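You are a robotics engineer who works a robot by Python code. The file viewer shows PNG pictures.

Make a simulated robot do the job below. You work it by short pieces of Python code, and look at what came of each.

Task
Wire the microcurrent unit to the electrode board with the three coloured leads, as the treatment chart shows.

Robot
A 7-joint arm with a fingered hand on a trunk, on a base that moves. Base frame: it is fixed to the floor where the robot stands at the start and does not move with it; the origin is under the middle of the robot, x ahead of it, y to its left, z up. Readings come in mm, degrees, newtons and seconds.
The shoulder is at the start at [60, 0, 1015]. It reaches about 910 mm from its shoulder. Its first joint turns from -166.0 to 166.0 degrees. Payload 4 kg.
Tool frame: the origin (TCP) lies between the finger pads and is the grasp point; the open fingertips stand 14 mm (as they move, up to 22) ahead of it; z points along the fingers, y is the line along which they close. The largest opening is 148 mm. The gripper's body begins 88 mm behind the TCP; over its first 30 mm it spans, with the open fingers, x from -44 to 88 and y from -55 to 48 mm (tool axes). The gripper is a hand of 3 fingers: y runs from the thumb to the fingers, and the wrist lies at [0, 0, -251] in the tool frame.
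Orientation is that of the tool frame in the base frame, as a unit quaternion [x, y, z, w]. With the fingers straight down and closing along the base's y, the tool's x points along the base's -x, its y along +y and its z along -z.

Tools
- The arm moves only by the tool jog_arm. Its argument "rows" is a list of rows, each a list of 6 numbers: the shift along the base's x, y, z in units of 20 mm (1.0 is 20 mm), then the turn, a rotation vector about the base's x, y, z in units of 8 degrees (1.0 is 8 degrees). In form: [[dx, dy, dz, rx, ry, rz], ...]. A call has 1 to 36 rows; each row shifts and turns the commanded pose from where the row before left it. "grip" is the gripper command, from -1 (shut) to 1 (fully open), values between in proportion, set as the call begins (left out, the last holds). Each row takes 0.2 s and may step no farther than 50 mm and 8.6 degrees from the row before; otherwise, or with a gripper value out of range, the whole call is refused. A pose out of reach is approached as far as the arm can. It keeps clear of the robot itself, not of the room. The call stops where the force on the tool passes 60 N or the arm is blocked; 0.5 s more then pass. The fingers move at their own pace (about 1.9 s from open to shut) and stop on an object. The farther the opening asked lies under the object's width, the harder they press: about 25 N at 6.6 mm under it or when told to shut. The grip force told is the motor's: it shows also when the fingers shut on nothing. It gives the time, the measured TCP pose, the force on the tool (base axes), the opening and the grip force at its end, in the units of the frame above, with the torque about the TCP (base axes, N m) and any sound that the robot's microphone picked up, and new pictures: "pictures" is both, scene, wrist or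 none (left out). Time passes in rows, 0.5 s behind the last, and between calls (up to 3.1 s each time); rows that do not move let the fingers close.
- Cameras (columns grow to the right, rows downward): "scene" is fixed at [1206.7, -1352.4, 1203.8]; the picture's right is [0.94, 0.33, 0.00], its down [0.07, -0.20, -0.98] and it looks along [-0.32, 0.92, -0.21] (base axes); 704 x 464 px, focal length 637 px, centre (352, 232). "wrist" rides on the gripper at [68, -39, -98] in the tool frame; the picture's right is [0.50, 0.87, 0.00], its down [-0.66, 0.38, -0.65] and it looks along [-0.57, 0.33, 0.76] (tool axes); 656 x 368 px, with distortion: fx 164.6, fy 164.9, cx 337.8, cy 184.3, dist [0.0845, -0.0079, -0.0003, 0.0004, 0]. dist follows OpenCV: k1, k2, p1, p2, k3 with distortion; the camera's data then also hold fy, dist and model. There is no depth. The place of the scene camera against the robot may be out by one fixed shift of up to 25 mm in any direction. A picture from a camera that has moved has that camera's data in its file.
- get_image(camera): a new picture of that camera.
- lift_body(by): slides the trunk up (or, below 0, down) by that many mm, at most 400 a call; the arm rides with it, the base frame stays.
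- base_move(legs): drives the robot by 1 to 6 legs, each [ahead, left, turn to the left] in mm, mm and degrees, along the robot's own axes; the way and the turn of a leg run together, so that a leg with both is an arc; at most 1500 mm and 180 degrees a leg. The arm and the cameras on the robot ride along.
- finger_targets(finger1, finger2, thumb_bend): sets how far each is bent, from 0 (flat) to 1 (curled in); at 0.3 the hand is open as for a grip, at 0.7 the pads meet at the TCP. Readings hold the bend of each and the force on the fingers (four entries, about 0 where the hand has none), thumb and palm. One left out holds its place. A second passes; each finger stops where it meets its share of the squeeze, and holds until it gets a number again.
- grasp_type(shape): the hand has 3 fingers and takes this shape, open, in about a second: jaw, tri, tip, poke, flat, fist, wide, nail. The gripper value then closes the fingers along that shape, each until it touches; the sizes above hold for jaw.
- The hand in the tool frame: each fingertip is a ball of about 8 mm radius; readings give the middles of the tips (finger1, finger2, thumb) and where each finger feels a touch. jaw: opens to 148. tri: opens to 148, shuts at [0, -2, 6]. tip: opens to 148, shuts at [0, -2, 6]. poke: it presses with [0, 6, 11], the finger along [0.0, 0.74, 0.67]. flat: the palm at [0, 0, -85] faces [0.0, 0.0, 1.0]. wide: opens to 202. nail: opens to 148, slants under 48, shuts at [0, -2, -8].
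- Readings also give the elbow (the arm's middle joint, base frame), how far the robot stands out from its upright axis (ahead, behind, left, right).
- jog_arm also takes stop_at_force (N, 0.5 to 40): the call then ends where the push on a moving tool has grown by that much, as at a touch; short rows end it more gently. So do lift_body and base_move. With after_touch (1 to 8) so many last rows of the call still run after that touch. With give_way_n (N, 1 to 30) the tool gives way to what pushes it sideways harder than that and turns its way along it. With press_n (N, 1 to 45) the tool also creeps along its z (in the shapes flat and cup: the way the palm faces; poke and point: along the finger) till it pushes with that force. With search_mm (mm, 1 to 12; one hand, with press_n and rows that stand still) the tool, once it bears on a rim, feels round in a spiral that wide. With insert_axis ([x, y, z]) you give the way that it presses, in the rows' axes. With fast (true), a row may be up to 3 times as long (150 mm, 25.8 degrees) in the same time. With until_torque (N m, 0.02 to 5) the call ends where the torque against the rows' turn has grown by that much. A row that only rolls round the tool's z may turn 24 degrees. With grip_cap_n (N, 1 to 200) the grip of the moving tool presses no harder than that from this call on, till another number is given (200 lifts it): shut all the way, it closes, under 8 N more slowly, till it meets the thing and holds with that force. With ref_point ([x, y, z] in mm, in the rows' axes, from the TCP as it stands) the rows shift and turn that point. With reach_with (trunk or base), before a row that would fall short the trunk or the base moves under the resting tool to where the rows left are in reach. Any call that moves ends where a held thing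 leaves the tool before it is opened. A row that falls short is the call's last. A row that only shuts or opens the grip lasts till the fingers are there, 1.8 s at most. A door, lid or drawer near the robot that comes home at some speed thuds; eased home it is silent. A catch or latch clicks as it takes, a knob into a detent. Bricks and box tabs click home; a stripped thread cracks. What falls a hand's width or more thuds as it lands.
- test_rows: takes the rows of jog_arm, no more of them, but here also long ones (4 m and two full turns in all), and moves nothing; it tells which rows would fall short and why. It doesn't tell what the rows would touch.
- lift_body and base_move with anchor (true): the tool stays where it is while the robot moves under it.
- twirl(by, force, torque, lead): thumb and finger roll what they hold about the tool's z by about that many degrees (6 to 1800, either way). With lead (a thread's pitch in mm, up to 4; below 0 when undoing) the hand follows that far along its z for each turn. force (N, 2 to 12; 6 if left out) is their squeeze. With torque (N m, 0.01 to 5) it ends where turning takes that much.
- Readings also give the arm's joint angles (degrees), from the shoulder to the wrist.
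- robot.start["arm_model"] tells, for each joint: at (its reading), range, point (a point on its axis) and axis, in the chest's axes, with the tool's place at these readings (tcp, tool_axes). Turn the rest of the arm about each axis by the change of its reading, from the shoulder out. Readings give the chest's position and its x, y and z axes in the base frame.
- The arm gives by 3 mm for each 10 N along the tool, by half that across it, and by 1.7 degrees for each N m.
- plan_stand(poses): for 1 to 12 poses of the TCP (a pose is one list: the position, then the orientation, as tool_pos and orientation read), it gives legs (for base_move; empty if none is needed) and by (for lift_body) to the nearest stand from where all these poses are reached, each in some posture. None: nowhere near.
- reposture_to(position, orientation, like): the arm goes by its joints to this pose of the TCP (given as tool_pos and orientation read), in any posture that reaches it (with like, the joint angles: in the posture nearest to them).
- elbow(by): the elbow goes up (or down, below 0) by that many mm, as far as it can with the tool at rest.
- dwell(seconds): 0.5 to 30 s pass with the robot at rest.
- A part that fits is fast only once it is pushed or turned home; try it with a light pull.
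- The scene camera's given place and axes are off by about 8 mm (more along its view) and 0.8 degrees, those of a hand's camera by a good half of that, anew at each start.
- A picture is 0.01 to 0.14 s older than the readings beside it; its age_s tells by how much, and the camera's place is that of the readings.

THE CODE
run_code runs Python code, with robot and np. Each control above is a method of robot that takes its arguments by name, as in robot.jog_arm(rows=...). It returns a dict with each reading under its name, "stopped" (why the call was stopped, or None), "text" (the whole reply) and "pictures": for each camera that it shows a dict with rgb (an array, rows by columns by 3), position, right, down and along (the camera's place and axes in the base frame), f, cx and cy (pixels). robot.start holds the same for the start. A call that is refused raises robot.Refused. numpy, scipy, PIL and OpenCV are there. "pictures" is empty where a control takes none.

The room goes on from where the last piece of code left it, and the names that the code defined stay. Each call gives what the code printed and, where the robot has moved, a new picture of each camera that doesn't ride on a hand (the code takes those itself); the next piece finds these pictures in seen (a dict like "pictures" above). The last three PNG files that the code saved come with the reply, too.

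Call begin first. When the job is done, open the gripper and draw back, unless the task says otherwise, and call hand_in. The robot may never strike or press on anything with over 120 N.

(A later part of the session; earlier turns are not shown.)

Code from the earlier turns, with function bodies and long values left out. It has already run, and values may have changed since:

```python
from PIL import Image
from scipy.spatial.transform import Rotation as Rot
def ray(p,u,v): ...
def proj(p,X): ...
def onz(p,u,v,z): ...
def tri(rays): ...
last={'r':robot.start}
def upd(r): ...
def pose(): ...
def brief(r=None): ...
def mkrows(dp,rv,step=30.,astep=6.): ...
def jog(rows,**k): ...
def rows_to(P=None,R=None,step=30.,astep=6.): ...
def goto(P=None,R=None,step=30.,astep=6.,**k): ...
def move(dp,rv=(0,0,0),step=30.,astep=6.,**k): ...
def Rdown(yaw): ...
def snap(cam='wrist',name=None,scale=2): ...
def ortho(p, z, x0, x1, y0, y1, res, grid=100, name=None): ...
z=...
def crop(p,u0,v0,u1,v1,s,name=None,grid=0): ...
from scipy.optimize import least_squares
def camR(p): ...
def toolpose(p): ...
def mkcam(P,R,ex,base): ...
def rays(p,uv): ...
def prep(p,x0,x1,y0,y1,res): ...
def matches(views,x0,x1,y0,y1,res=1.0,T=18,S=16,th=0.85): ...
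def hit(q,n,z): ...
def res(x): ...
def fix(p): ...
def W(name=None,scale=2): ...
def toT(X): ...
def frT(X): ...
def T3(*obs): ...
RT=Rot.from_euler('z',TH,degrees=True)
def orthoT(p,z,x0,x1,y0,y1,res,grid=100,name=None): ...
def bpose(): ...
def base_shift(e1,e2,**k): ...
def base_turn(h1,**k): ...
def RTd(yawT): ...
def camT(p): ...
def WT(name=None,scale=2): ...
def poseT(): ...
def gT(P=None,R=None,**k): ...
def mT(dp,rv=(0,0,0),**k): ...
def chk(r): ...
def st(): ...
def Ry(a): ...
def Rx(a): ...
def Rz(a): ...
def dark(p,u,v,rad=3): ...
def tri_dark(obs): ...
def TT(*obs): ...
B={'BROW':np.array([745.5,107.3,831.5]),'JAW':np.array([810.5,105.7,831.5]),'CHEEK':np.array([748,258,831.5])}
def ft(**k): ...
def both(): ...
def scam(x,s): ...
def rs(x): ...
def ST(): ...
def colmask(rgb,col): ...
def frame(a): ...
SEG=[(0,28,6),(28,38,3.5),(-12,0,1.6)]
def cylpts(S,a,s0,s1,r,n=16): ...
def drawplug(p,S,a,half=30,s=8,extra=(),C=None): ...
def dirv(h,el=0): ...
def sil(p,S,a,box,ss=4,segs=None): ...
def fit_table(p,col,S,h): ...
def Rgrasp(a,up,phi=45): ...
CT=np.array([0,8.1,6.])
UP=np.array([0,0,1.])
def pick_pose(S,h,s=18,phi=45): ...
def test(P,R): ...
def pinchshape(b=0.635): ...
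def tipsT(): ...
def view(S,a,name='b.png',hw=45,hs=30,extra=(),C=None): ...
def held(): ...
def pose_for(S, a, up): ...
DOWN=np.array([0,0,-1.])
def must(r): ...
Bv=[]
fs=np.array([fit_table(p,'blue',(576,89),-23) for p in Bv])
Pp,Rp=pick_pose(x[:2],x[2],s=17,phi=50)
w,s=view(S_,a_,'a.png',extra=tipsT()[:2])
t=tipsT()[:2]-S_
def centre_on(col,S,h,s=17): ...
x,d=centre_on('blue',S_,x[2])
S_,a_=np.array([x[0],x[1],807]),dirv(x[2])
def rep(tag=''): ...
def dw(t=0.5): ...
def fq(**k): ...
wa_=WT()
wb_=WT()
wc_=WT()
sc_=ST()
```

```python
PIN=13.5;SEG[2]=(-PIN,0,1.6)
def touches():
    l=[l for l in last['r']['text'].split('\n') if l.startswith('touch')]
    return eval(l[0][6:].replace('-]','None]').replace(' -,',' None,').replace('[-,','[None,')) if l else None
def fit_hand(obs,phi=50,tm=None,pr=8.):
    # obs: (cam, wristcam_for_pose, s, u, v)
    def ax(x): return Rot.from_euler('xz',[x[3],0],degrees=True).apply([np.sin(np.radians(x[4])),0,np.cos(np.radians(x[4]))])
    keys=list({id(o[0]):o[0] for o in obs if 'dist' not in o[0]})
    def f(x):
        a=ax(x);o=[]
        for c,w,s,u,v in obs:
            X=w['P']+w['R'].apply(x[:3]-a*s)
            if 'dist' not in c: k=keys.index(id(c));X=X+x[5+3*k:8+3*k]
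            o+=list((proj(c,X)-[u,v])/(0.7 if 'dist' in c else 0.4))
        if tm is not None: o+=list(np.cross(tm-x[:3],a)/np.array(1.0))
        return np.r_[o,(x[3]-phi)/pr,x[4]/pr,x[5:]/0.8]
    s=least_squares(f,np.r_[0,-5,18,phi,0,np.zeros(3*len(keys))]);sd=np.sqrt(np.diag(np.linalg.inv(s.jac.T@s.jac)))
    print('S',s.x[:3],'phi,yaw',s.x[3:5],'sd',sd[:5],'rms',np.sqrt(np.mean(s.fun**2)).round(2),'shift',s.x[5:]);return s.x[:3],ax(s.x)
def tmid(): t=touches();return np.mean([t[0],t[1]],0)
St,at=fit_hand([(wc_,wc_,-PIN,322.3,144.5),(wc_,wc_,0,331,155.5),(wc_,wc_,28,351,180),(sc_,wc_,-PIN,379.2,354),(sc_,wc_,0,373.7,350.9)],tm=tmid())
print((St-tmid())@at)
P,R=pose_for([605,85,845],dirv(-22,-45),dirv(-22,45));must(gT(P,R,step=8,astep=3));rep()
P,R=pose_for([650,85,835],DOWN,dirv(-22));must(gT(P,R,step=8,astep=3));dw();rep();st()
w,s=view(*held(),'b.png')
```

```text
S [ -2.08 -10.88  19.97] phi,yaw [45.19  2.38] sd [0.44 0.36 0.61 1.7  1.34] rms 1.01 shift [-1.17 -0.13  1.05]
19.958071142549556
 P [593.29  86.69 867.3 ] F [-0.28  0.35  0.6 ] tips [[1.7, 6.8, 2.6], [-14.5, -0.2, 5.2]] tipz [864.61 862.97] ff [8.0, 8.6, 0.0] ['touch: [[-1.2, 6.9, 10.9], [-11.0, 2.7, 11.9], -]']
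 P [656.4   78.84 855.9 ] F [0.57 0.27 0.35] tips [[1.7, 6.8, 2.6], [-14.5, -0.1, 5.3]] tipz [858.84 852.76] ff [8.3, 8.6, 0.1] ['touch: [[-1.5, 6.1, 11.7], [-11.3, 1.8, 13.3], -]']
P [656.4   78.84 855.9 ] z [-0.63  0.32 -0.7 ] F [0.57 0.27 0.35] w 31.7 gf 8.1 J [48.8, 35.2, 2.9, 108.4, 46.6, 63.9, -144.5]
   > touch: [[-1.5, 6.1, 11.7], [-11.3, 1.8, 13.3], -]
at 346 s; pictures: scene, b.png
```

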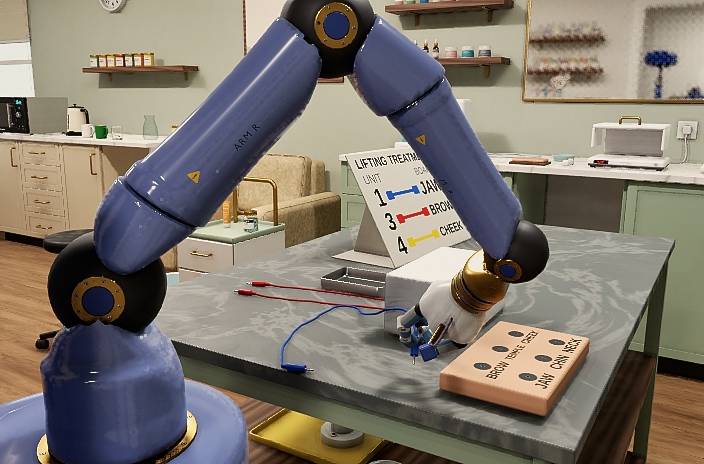

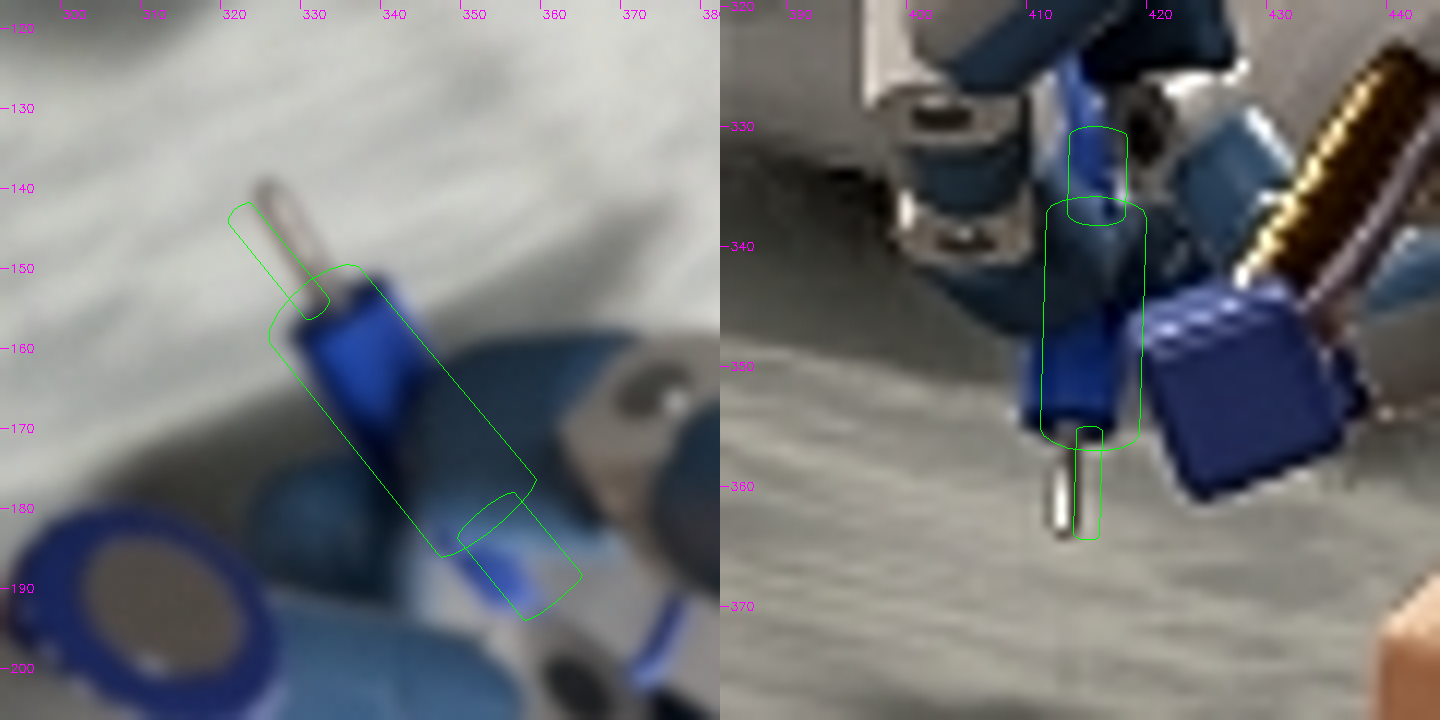

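```python
def px(p,S,half,x,y,off=0):
    u,v=np.round(proj(p,S)).astype(int);sc=720//(2*half);return u-half+(x-off)/sc-0.5,v-half+y/sc-0.5
St,at=fit_hand([(w,w,-PIN,325.6,139.5),(w,w,0,334.3,154),(s,w,-PIN,413.0,364.3),(s,w,0,413.7,354.6),(s,w,38,414.8,329.5)],phi=42,tm=tmid())
must(mT([0,0,30],step=5));rep()
P,R=pose_for(B['JAW']+[0,0,PIN+14],DOWN,dirv(-25));test(P,R)
must(gT(P,R,step=8,astep=2));dw();rep();st()
w,s=view(*held(),'b.png',extra=[B['JAW']])
```

```text
S [-1.   -8.35 23.36] phi,yaw [52.63 11.44] sd [0.66 0.41 1.2  2.63 2.12] rms 0.94 shift [-0.14  0.08  0.26]
 P [656.33  80.16 885.2 ] F [ 1.1  -0.38 -0.5 ] tips [[1.7, 6.8, 2.6], [-14.5, -0.1, 5.3]] tipz [888.14 882.06] ff [8.4, 8.6, 0.0] ['touch: [[-1.2, 6.1, 10.7], [-10.7, 2.0, 12.6], -]']
every row is in reach
fingertips at the last pose, as now bent (base frame): [[1177.0, -505.0, 882.0], [1193.0, -496.0, 879.0], [1184.0, -525.0, 923.0]]
 P [816.78  93.41 878.8 ] F [-0.04 -0.08 -0.54] tips [[1.7, 6.8, 2.6], [-14.2, -0.4, 4.8]] tipz [882.18 878.45] ff [8.8, 8.6, 0.0] ['touch: [[-1.1, 7.3, 11.3], [-10.8, 1.7, 13.4], -]']
P [816.78  93.41 878.8 ] z [-0.53  0.6  -0.6 ] F [-0.04 -0.08 -0.54] w 31.3 gf 9.0 J [61.4, 44.9, 0.3, 89.3, 54.6, 72.9, -147.4]
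   > touch: [[-1.1, 7.3, 11.3], [-10.8, 1.7, 13.4], -]
at 354 s; pictures: scene, b.png
```

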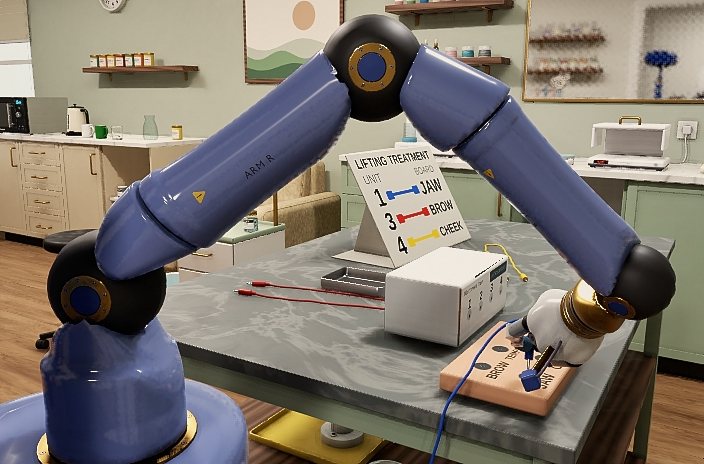

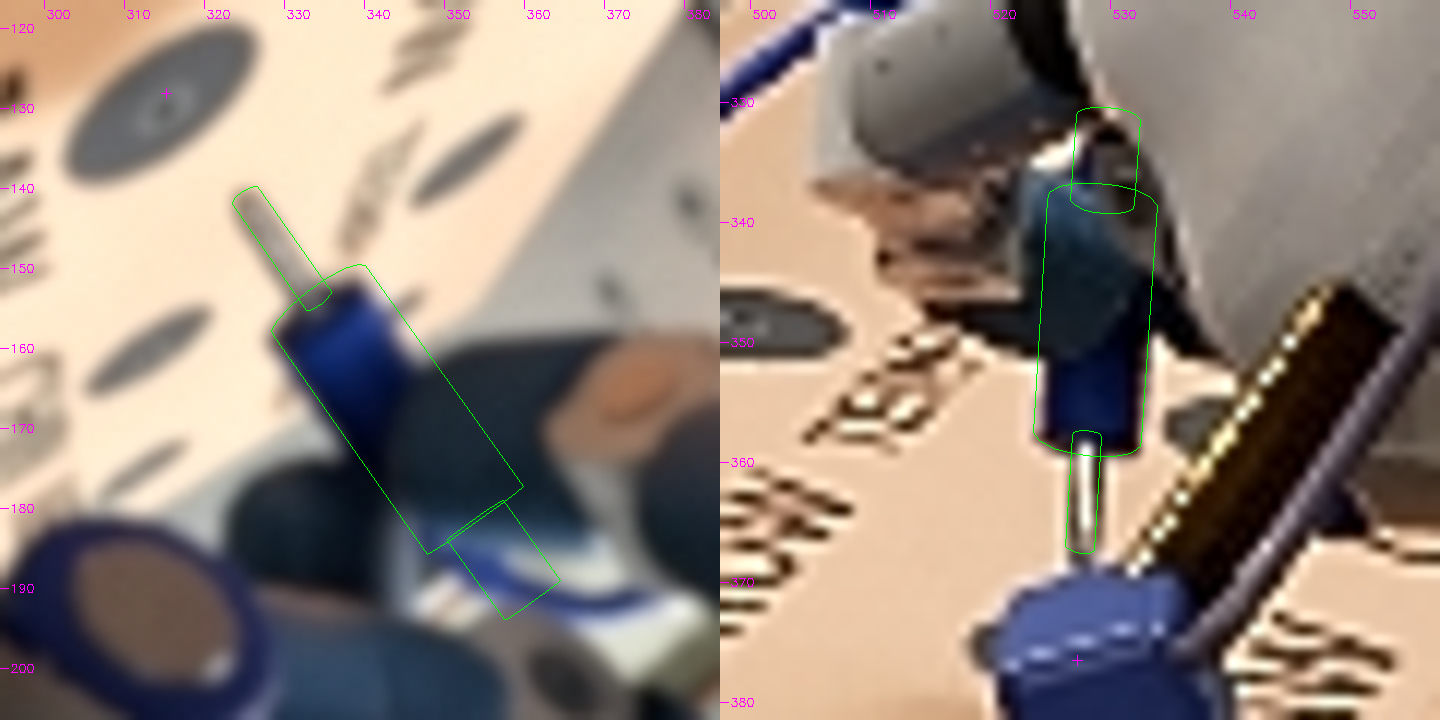

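```python
print('cam',w['position'],'thumb PIP',w['P']+w['R'].apply([0,-30,-40]),'palm',w['P']+w['R'].apply([0,-50,-88]))
Hs=onz(w,315.0,130.2,831.5);tip=w['P']+w['R'].apply(St+at*PIN);print(Hs,tip)
d=Hs+[0,0,3.5]-tip;print(d)
must(mT(d,step=2));dw();rep()
w=WT();s=ST();S,a=w['P']+w['R'].apply(St),w['R'].apply(at)
Image.fromarray(np.hstack([drawplug(w,S,a,24,15,[Hs],C=S+a*10),drawplug(s,S,a,24,15,[B['JAW']],C=S+a*10)])).save('b.png')
```

```text
cam [852.83 -22.92 891.59] thumb PIP [855.06  61.12 879.28] palm [891.98  26.98 892.55]
[810.7  108.81 831.5 ] [809.74 105.6  844.78]
[ 0.96  3.21 -9.78]
 P [819.81  95.99 868.8 ] F [-0.07 -0.29 -0.47] tips [[0.5, 6.7, 3.8], [-14.2, -0.4, 4.8]] tipz [871.62 868.45] ff [8.1, 7.9, 0.1] ['touch: [[-0.9, 7.2, 10.2], [-11.6, 1.2, 13.2], -]']
at 360 s; pictures: scene, b.png
```

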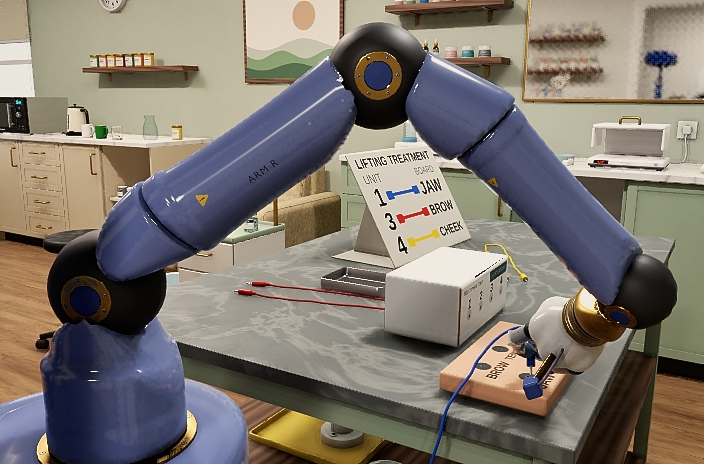

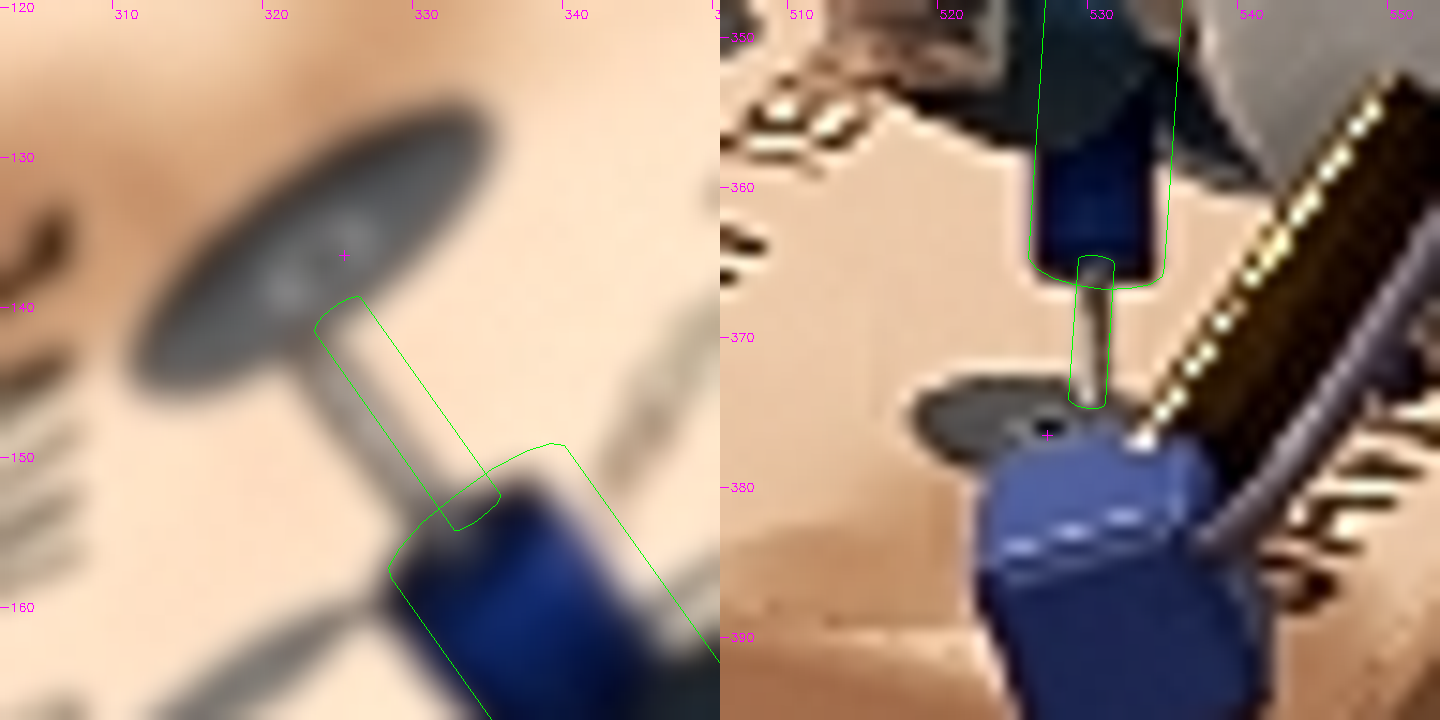

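```python
def zoom(C,name='b.png',hw=20,hs=15):
    w=WT();s=ST();ims=[]
    for p,h in((w,hw),(s,hs)):
        u,v=np.round(proj(p,C)).astype(int);ims.append(crop(p,u-h,v-h,u+h,v+h,720//(2*h),None,5))
    Image.fromarray(np.hstack(ims)).save(name);return w,s
must(mT(dirv(196)*3.2,step=1));dw(2);rep()
w,s=zoom(B['JAW']+[0,0,6])
```

```text
P [814.57  94.67 868.6 ] F [-0.08 -0.38 -0.21] tips [[0.5, 6.7, 3.8], [-14.2, -0.4, 4.8]] tipz [871.42 868.25] ff [8.0, 7.8, 0.0] ['touch: [[-0.3, 7.0, 11.0], [-10.9, 1.6, 13.1], -]']
at 365 s; pictures: scene, b.png
```

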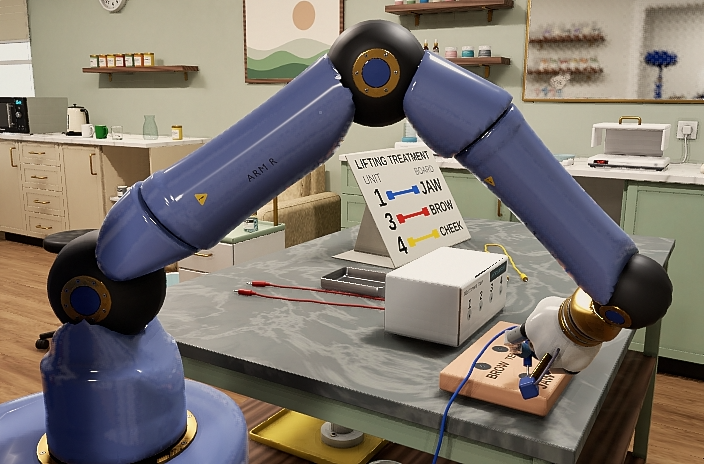

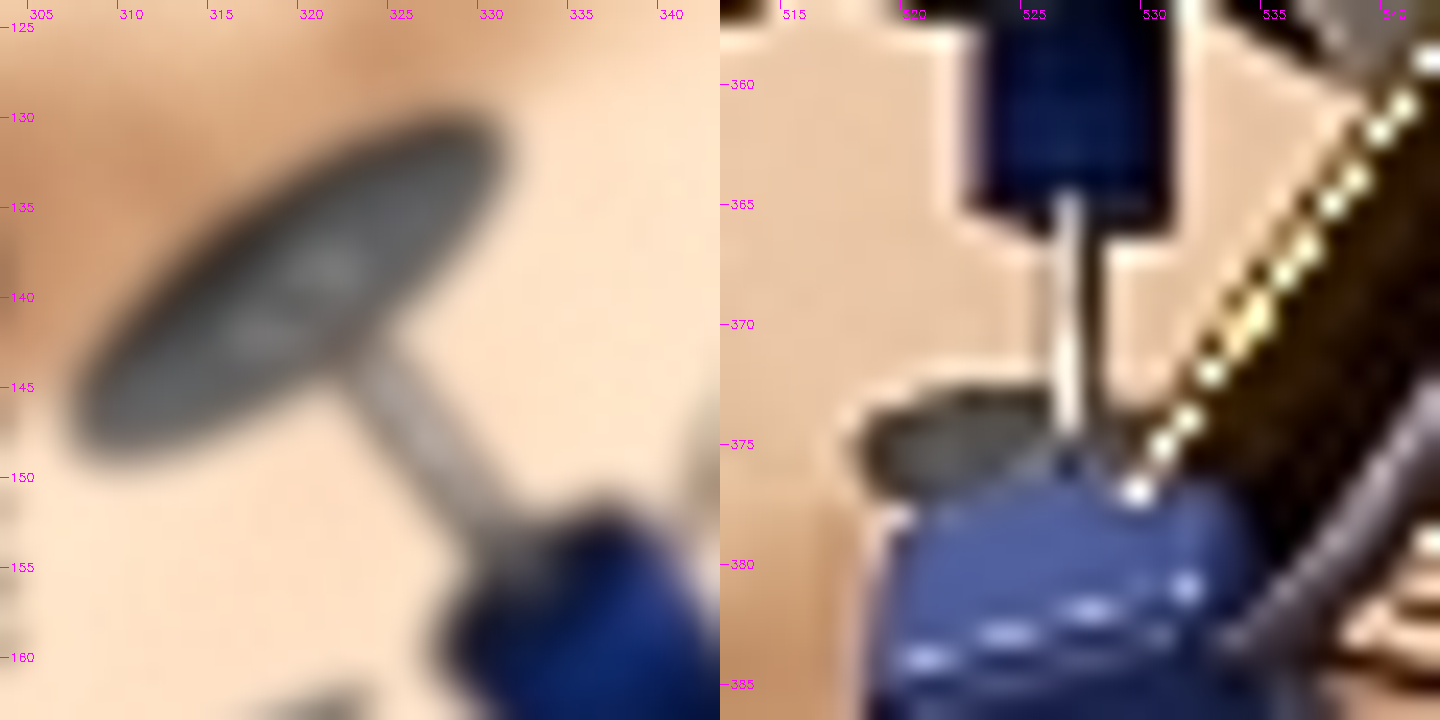

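```python
r=mT([0,0,-8],step=0.5,stop_at_force=1.5);dw(1);rep()
w,s=zoom(B['JAW']+[0,0,6])
```

```text
P [814.31  94.93 862.6 ] F [-0.27  0.02 -0.39] tips [[0.5, 6.7, 3.8], [-14.2, -0.4, 4.8]] tipz [865.42 862.25] ff [8.0, 7.9, 0.1] ['touch: [[-1.2, 6.1, 11.5], [-10.4, 1.0, 13.4], -]']
at 370 s; pictures: scene, b.png
```

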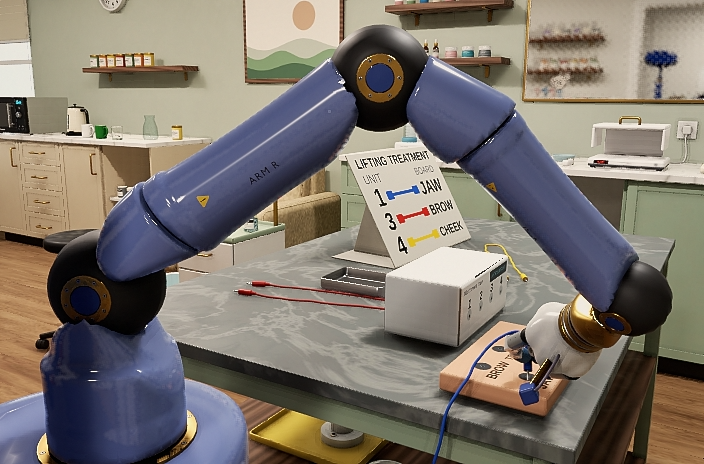

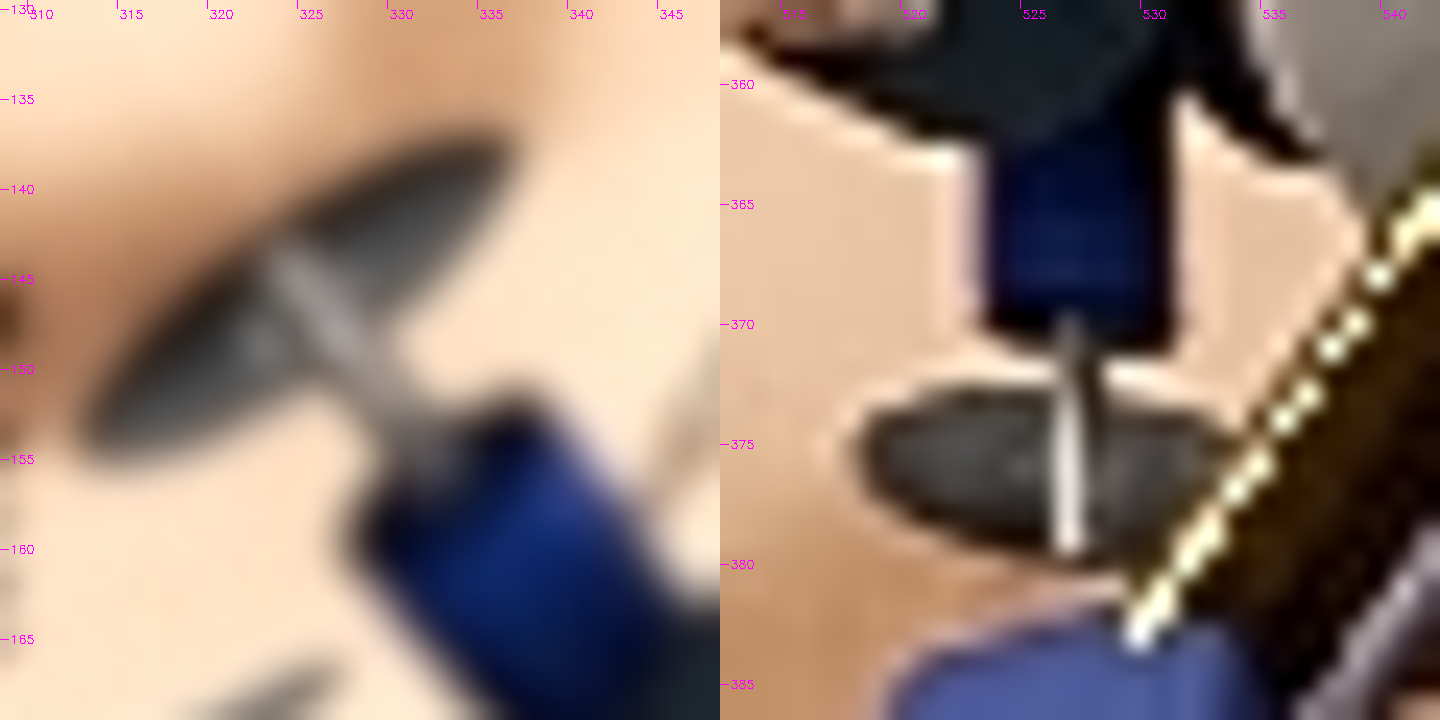

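```python
obsA=[(w,w,-PIN,323.5,143.2),(w,w,0,333,155.5),(s,w,-PIN,527.3,379.3),(s,w,0,527.3,369.8)]
must(mT([0,0,12],step=2))
def rot_about(C,rv,**k):
    P,R=poseT();Q=Rot.from_rotvec(rv,degrees=True);return gT(np.array(C)+Q.apply(P-np.array(C)),Q*R,**k)
P,R=poseT();C=P+R.apply(tmid());Q=Rz(30)
test(C+Q.apply(P-C),Q*R)
must(rot_about(C,[0,0,30],astep=1.5));dw(2);rep();st()
w,s=zoom(C+[0,0,-18],hw=30,hs=20)
```

```text
every row is in reach
fingertips at the last pose, as now bent (base frame): [[1180.0, -503.0, 876.0], [1189.0, -489.0, 872.0], [1196.0, -517.0, 917.0]]
 P [820.41  97.96 873.2 ] F [-0.1   0.01 -0.21] tips [[0.5, 6.7, 3.8], [-14.2, -0.4, 4.8]] tipz [876.01 872.86] ff [7.8, 7.7, 0.0] ['touch: [[-1.1, 6.0, 12.0], [-10.8, 1.4, 14.0], -]']
P [820.41  97.96 873.2 ] z [-0.76  0.25 -0.6 ] F [-0.1   0.01 -0.21] w 31.5 gf 7.8 J [57.6, 62.9, 2.5, 54.1, 38.0, 98.9, -148.2]
   > touch: [[-1.1, 6.0, 12.0], [-10.8, 1.4, 14.0], -]
at 378 s; pictures: scene, b.png
```

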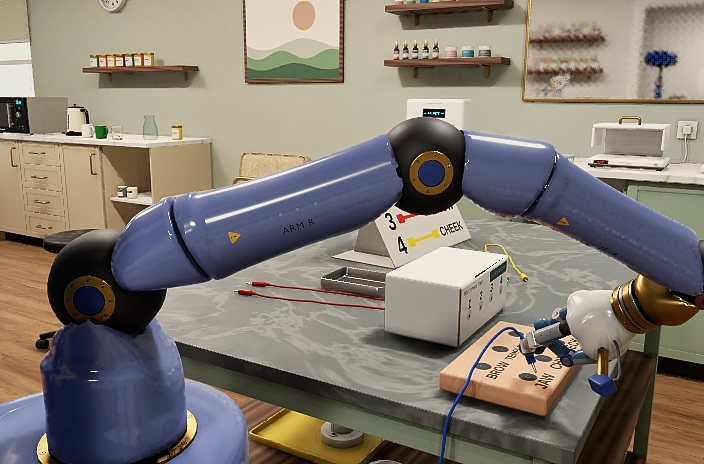

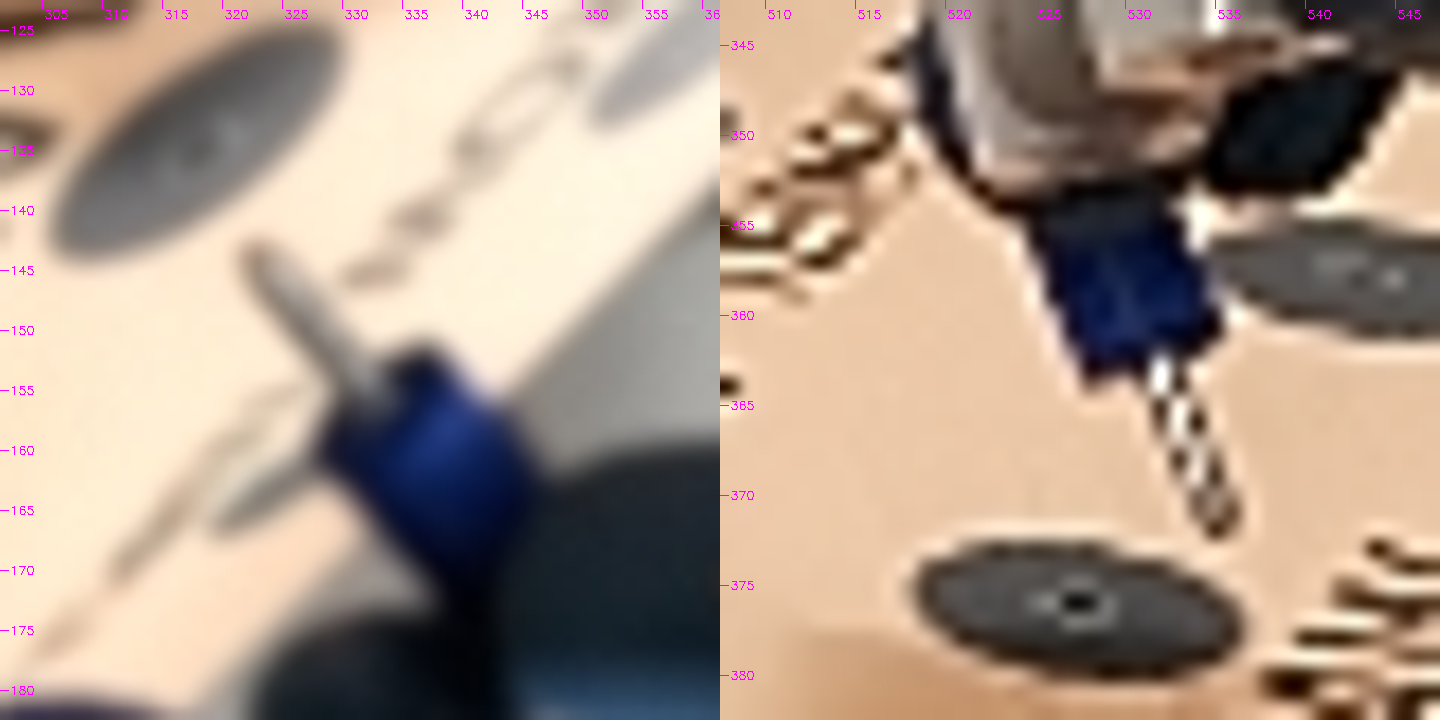

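```python
obsB=[(w,w,-PIN,322.3,143.0),(w,w,0,333,156.3),(s,w,-PIN,535.3,372.3),(s,w,0,531.6,362.4),(s,w,10,528.9,354.8)]
St,at=fit_hand(obsA+obsB,phi=50,tm=tmid(),pr=40);print(at,(St-tmid())@at, held())
for h in (-40,-20,0,20,40):
    P,R=pose_for(B['JAW'],DOWN,dirv(h))
    print(h,'P',P,'z',R.apply([0,0,1]),'cam',P+R.apply([62,-42,-97]),'tPIP',P+R.apply([0,-30,-40]),'f1PIP',P+R.apply([36,21,-40]),'f1DIP',P+R.apply([18,14,-11]),'palm',P+R.apply([25,-40,-88]),'wrist',P+R.apply([0,0,-251]))
```

```text
S [  1.73 -10.55  14.02] phi,yaw [90.42 26.31] sd [0.57 0.36 0.94 2.93 1.87] rms 0.71 shift [-1.13 -0.52 -0.53 -0.72 -0.43 -0.52]
[ 0.44 -0.9  -0.01] 16.169415943136134 (array([816.14, 100.41, 856.27]), array([ 0.5 , -0.38, -0.78]))
-40 P [798.93  97.07 841.63] z [0.65 0.76 0.01] cam [707.89  48.05 775.86] tPIP [783.    58.22 814.48] f1PIP [741.31  93.91 844.23] f1DIP [774.81 103.3  846.13] palm [738.13  33.71 794.11] wrist [635.05 -93.04 839.98]
-20 P [802.58  93.63 841.63] z [0.35 0.94 0.01] cam [733.79  16.44 775.86] tPIP [800.9   51.68 814.48] f1PIP [749.52  70.95 844.23] f1DIP [777.78  91.24 846.13] palm [767.12  13.3  794.11] wrist [ 713.61 -141.06  839.98]
0 P [807.19  91.65 841.63] z [0.01 1.   0.01] cam [768.95  -4.42 775.86] tPIP [819.95  51.66 814.48] f1PIP [765.08  52.19 844.23] f1DIP [784.7   80.92 846.13] palm [801.34   4.03 794.11] wrist [ 803.85 -159.32  839.98]
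20 P [812.19  91.37 841.63] z [-0.33  0.94  0.01] cam [809.12 -11.99 775.86] tPIP [837.87  58.15 814.48] f1PIP [786.12  39.88 844.23] f1DIP [794.73  73.59 846.13] palm [836.67   7.03 794.11] wrist [ 894.89 -145.61  839.98]
40 P [816.99  92.81 841.63] z [-0.63  0.77  0.01] cam [849.45  -5.36 775.86] tPIP [852.48  70.38 814.48] f1PIP [810.1   35.51 844.23] f1DIP [806.66  70.13 846.13] palm [868.84  21.93 794.11] wrist [ 975.76 -101.59  839.98]
at 378 s; pictures: none, as the robot has not moved
```

```python
must(mT([-10,25,35],step=3))
P,R=poseT();C=P+R.apply(tmid());z=R.apply([0,0,1]);ax=np.cross(z,DOWN);ax/=np.linalg.norm(ax)
for k in range(3):
    must(rot_about(C,ax*27,astep=2));rep()
st();print('axis',held()[1]);w=WT('a.png')
P,R=poseT()
for tgt,yw in (([650,330,1300],0),([650,330,1400],60),([600,330,1450],100)):
    print(tgt,yw);test(tgt,Rz(yw)*R)
```

```text
! stopped in row 6: the held thing left the tool; the commanded pose is now the measured one
Traceback (most recent call last):
  File "code41", line 2, in <module>
    must(mT([-10,25,35],step=3))
    ~~~~^^^^^^^^^^^^^^^^^^^^^^^^
  File "code30", line 3, in must
    if r['stopped'] or 'out of reach' in r['text']: raise RuntimeError(r['stopped'] or 'reach')
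                                                    ^^^^^^^^^^^^^^^^^^^^^^^^^^^^^^^^^^^^^^^^^^^
RuntimeError: stopped in row 6: the held thing left the tool; the commanded pose is now the measured one
at 380 s; pictures: scene
```

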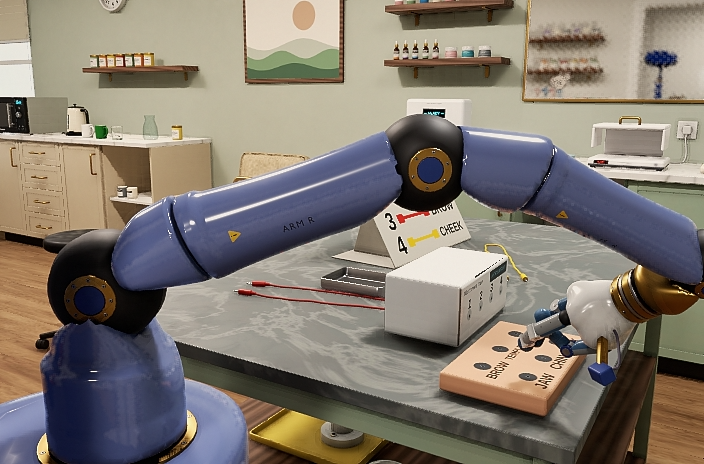

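```python
print(last['r']['text'])
mT([0,0,100])
gT([820,-60,1000],Rdown(-100));upd(robot.grasp_type(shape='wide'));st()
gT([880,-150,950],Rdown(-80));st()
wq=WT('a.png');ortho(wq,5,300,1300,-600,400,1.2,100,'b.png');
```

```text
time: 379.5
tool_pos: [1185.4, -497.0, 883.3]
orientation: [-0.538, 0.714, 0.414, -0.171]
contact_force: [0.2, -0.6, 0.6]
moment: [0.0, 0.03, -0.05]
grip_width: 35.7
grip_force: 0.0
shape: fingers
bend: [0.7, 0.73, 1.0]
finger forces: [0.0, 0.0, 0.1, 0.1, 0.0, 0.0]
fingertips: [[6.8, 3.4, 4.9], [-5.0, -0.1, 1.6], [0.0, 27.7, -39.4]]
joint angles: [57.1, 62.4, 2.9, 53.2, 38.2, 99.6, -146.8]
elbow: [1075.3, -719.2, 1137.9]
joints allow a turn about the tool's z of: [330.0, -30.0]
trunk travel left (down, up): [-451.0, 139.0]
robot x, y, heading: [768.4, -892.1, 78.2]
stands out: [514.0, 339.0, 318.0, 575.0]
chest position: [770.7, -893.5, 1014.7]
chest axes: [[0.2066, 0.9784, -0.0001], [-0.9784, 0.2066, 0.0], [0.0001, 0.0001, 1.0]]
stopped in row 6: the held thing left the tool; the commanded pose is now the measured one
P [ 818.72  -60.04 1000.3 ] z [-0.    0.01 -1.  ] F [ 0.45 -0.21 -0.1 ] w 196.1 gf 0.1 J [45.7, 10.5, -8.1, 102.0, 2.0, 67.7, -134.3]
P [ 880.9  -149.57  949.6 ] z [-0. -0. -1.] F [-0.41  0.01 -0.4 ] w 198.4 gf 0.1 J [58.5, 15.4, -11.0, 105.1, 3.4, 60.1, -170.7]
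at 386 s; pictures: scene, a.png, b.png
```

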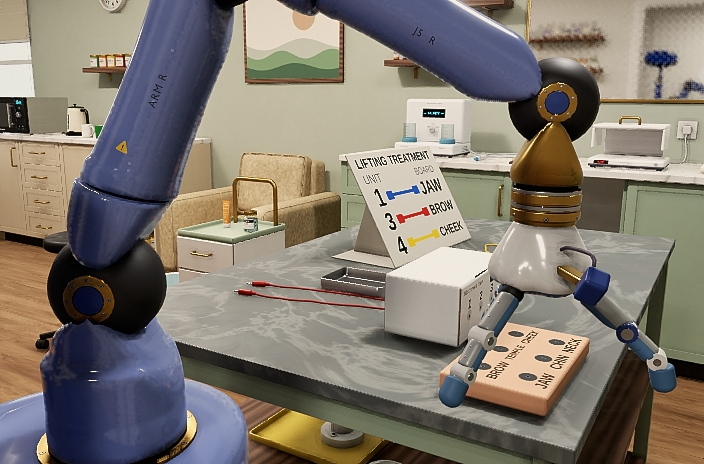

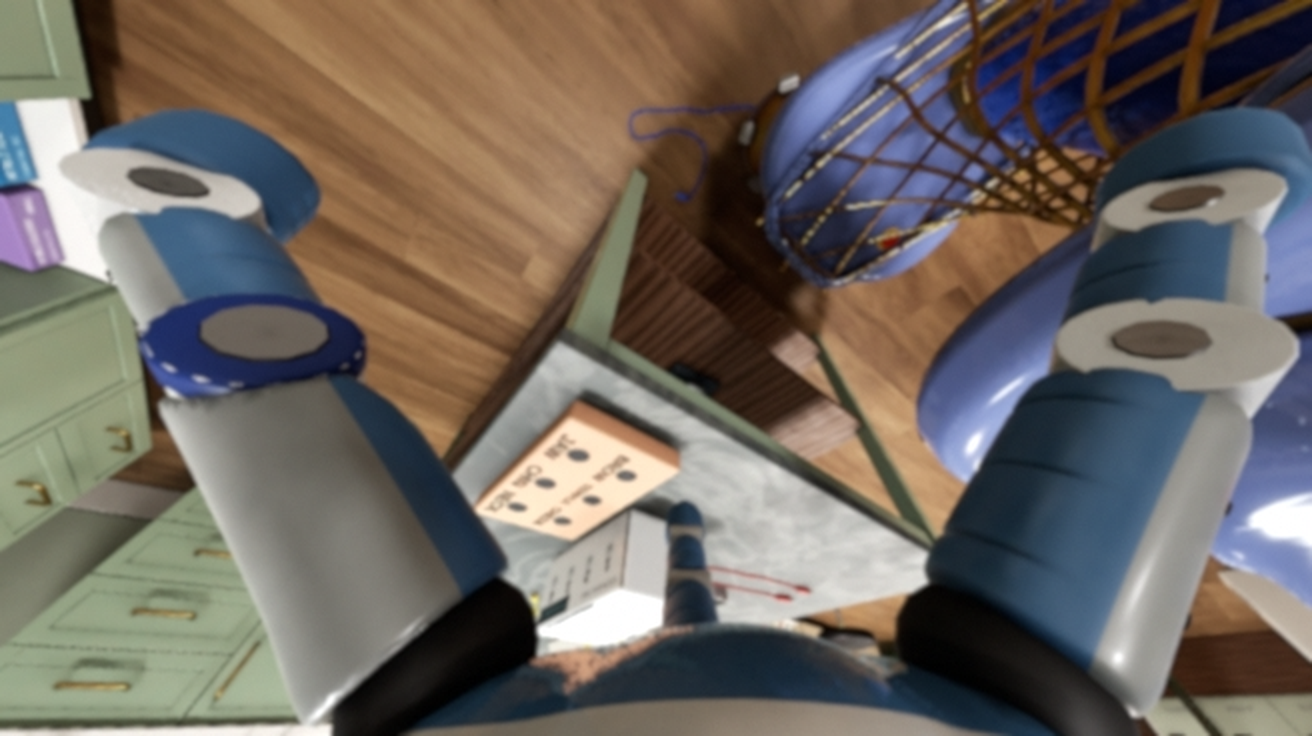

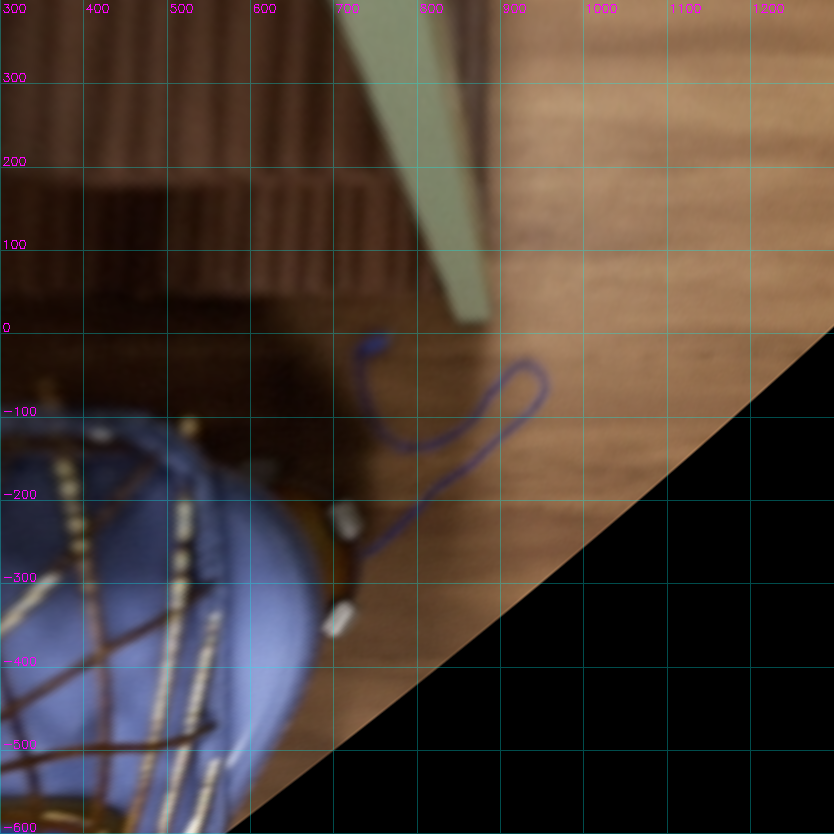

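```python
gT([950,-280,950],Rdown(-100));st()
for z in (700,600,500): test([950,-300,z],Rdown(-100))
R=Rdown(-100)
print(last['r']['elbow'],toT(last['r']['elbow']))
```

```text
P [ 949.4  -277.53  949.9 ] z [ 0.   -0.01 -1.  ] F [ 0.01  0.41 -0.2 ] w 198.4 gf 0.0 J [71.3, 21.4, -18.7, 97.1, 7.1, 62.6, -172.1]
every row is in reach
fingertips at the last pose, as now bent (base frame): [[1144.0, -992.0, 713.0], [1215.0, -816.0, 712.0], [1330.0, -964.0, 714.0]]
every row is in reach
fingertips at the last pose, as now bent (base frame): [[1144.0, -992.0, 613.0], [1215.0, -816.0, 612.0], [1330.0, -964.0, 614.0]]
every row is in reach
fingertips at the last pose, as now bent (base frame): [[1144.0, -992.0, 513.0], [1215.0, -816.0, 512.0], [1330.0, -964.0, 514.0]]
[937.4, -824.8, 1316.2] [ 642.78 -267.35 1316.2 ]
at 388 s; pictures: scene
```

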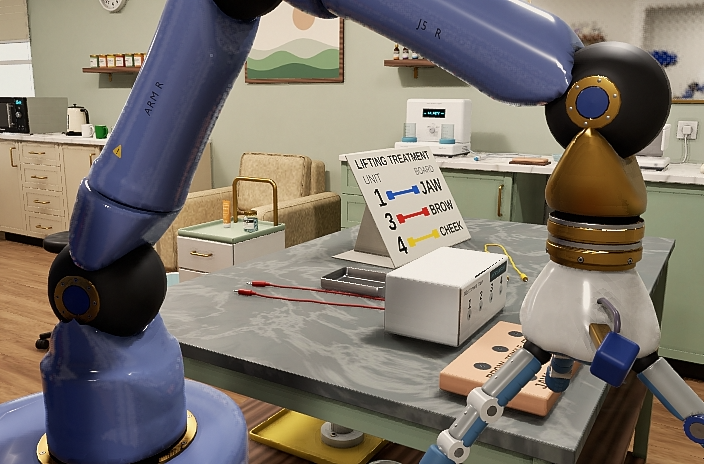

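```python
must(gT([980,-300,900],Rdown(-190)));must(gT(None,Rdown(-280)));must(gT(None,Rdown(-20)));st()
must(gT([980,-300,600],Rdown(-20)));st()
r=upd(robot.lift_body(by=-250));st()
wq=WT('a.png');ortho(wq,5,500,1100,-500,100,0.7,50,'b.png');
```

```text
P [ 980.61 -302.69  900.5 ] z [ 0.  0. -1.] F [ 0.56 -0.7  -0.1 ] w 198.4 gf 0.0 J [43.7, 53.3, -74.9, 93.5, 53.2, 76.0, 72.7]
P [ 979.21 -298.49  600.9 ] z [-0. -0. -1.] F [-0.93  0.52  0.3 ] w 198.4 gf 0.0 J [54.1, 79.6, -50.3, 91.8, 77.9, 50.6, 62.3]
P [ 979.53 -299.03  352.6 ] z [-0. -0. -1.] F [ 0.12 -0.59  0.3 ] w 198.4 gf 0.0 J [54.0, 80.4, -50.5, 91.5, 78.8, 50.7, 62.0]
at 404 s; pictures: scene, a.png, b.png
```

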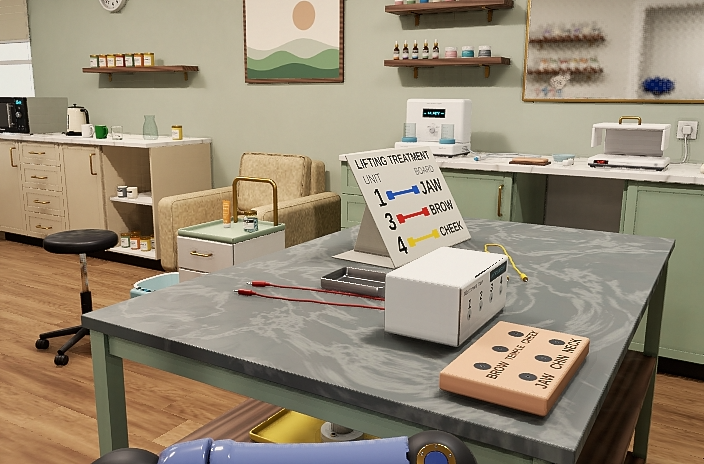

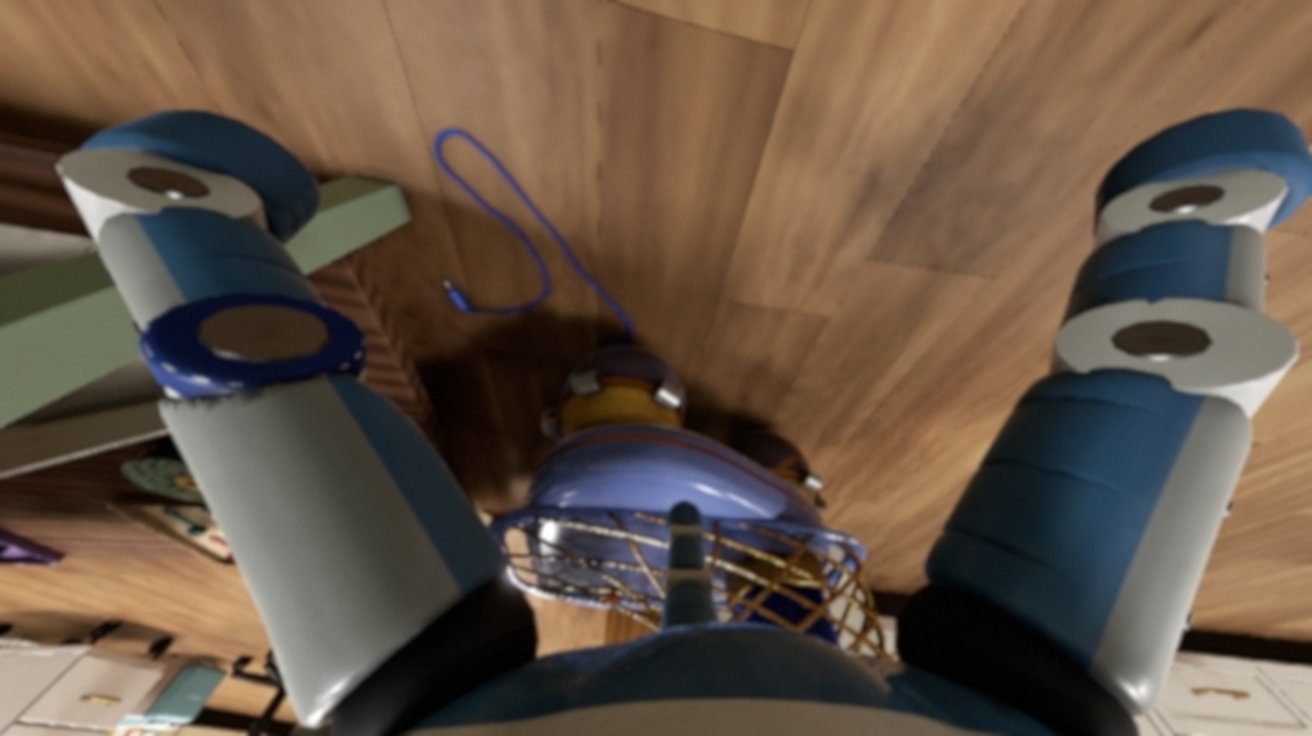

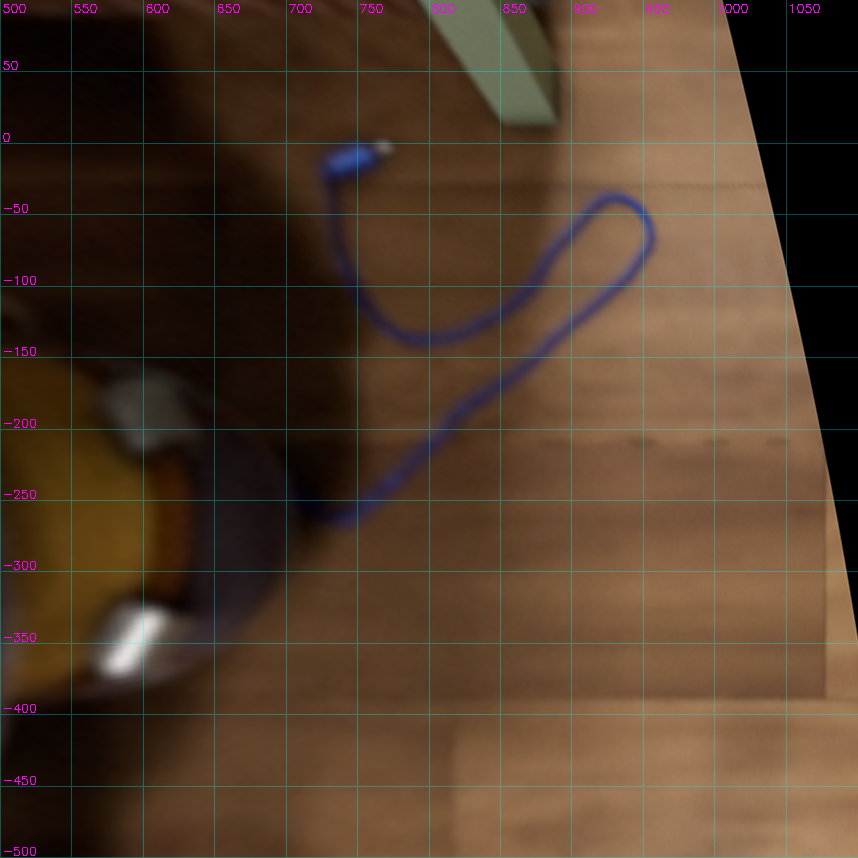

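```python
im=np.mean([WT()['rgb'].astype(float) for i in range(4)],0)
q=dict(wq);q['rgb']=np.clip(255*(im/140)**0.6,0,255).astype(np.uint8)
crop(q,260,120,380,220,9,'a.png',10);
```

```text
at 404 s; pictures: a.png
```

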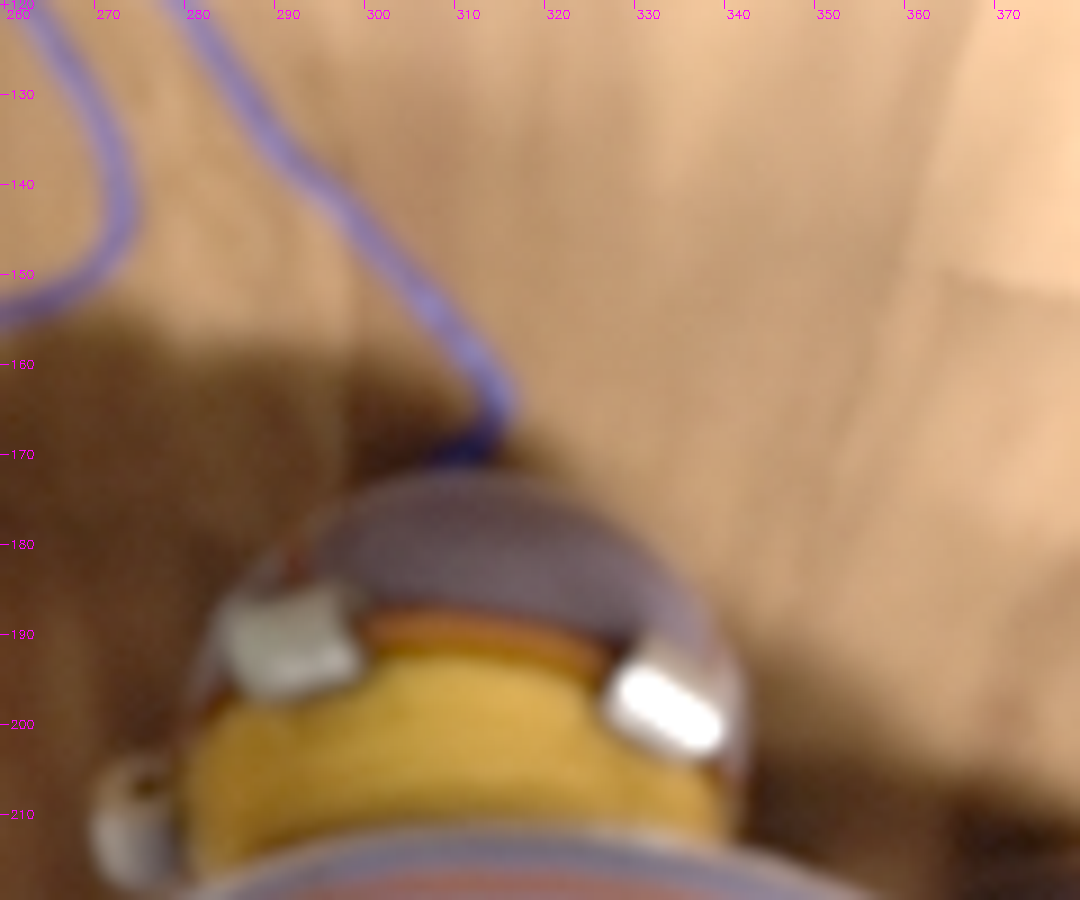

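```python
base_shift(400,-435);st()
base_shift(300,-435);st()
wq=WT('a.png');ortho(wq,5,500,1100,-500,100,0.7,50,'b.png');
```

```text
base (array([ 401.51, -435.7 ]), np.float64(90.08212688754296)) None [317.0, 340.0, 318.0, 592.0]
P [ 887.03 -366.03  351.2 ] z [-0. -0. -1.] F [ 0.08  0.12 -0.5 ] w 198.4 gf 0.1 J [54.0, 80.4, -50.5, 91.5, 78.9, 50.7, 61.9]
base (array([ 299.85, -435.02]), np.float64(90.07652067303091)) None [317.0, 340.0, 318.0, 592.0]
P [ 785.29 -366.39  352.9 ] z [-0. -0. -1.] F [-0.86 -0.28  0.1 ] w 198.4 gf 0.1 J [54.0, 80.5, -50.5, 91.5, 78.9, 50.7, 62.0]
at 407 s; pictures: scene, a.png, b.png
```

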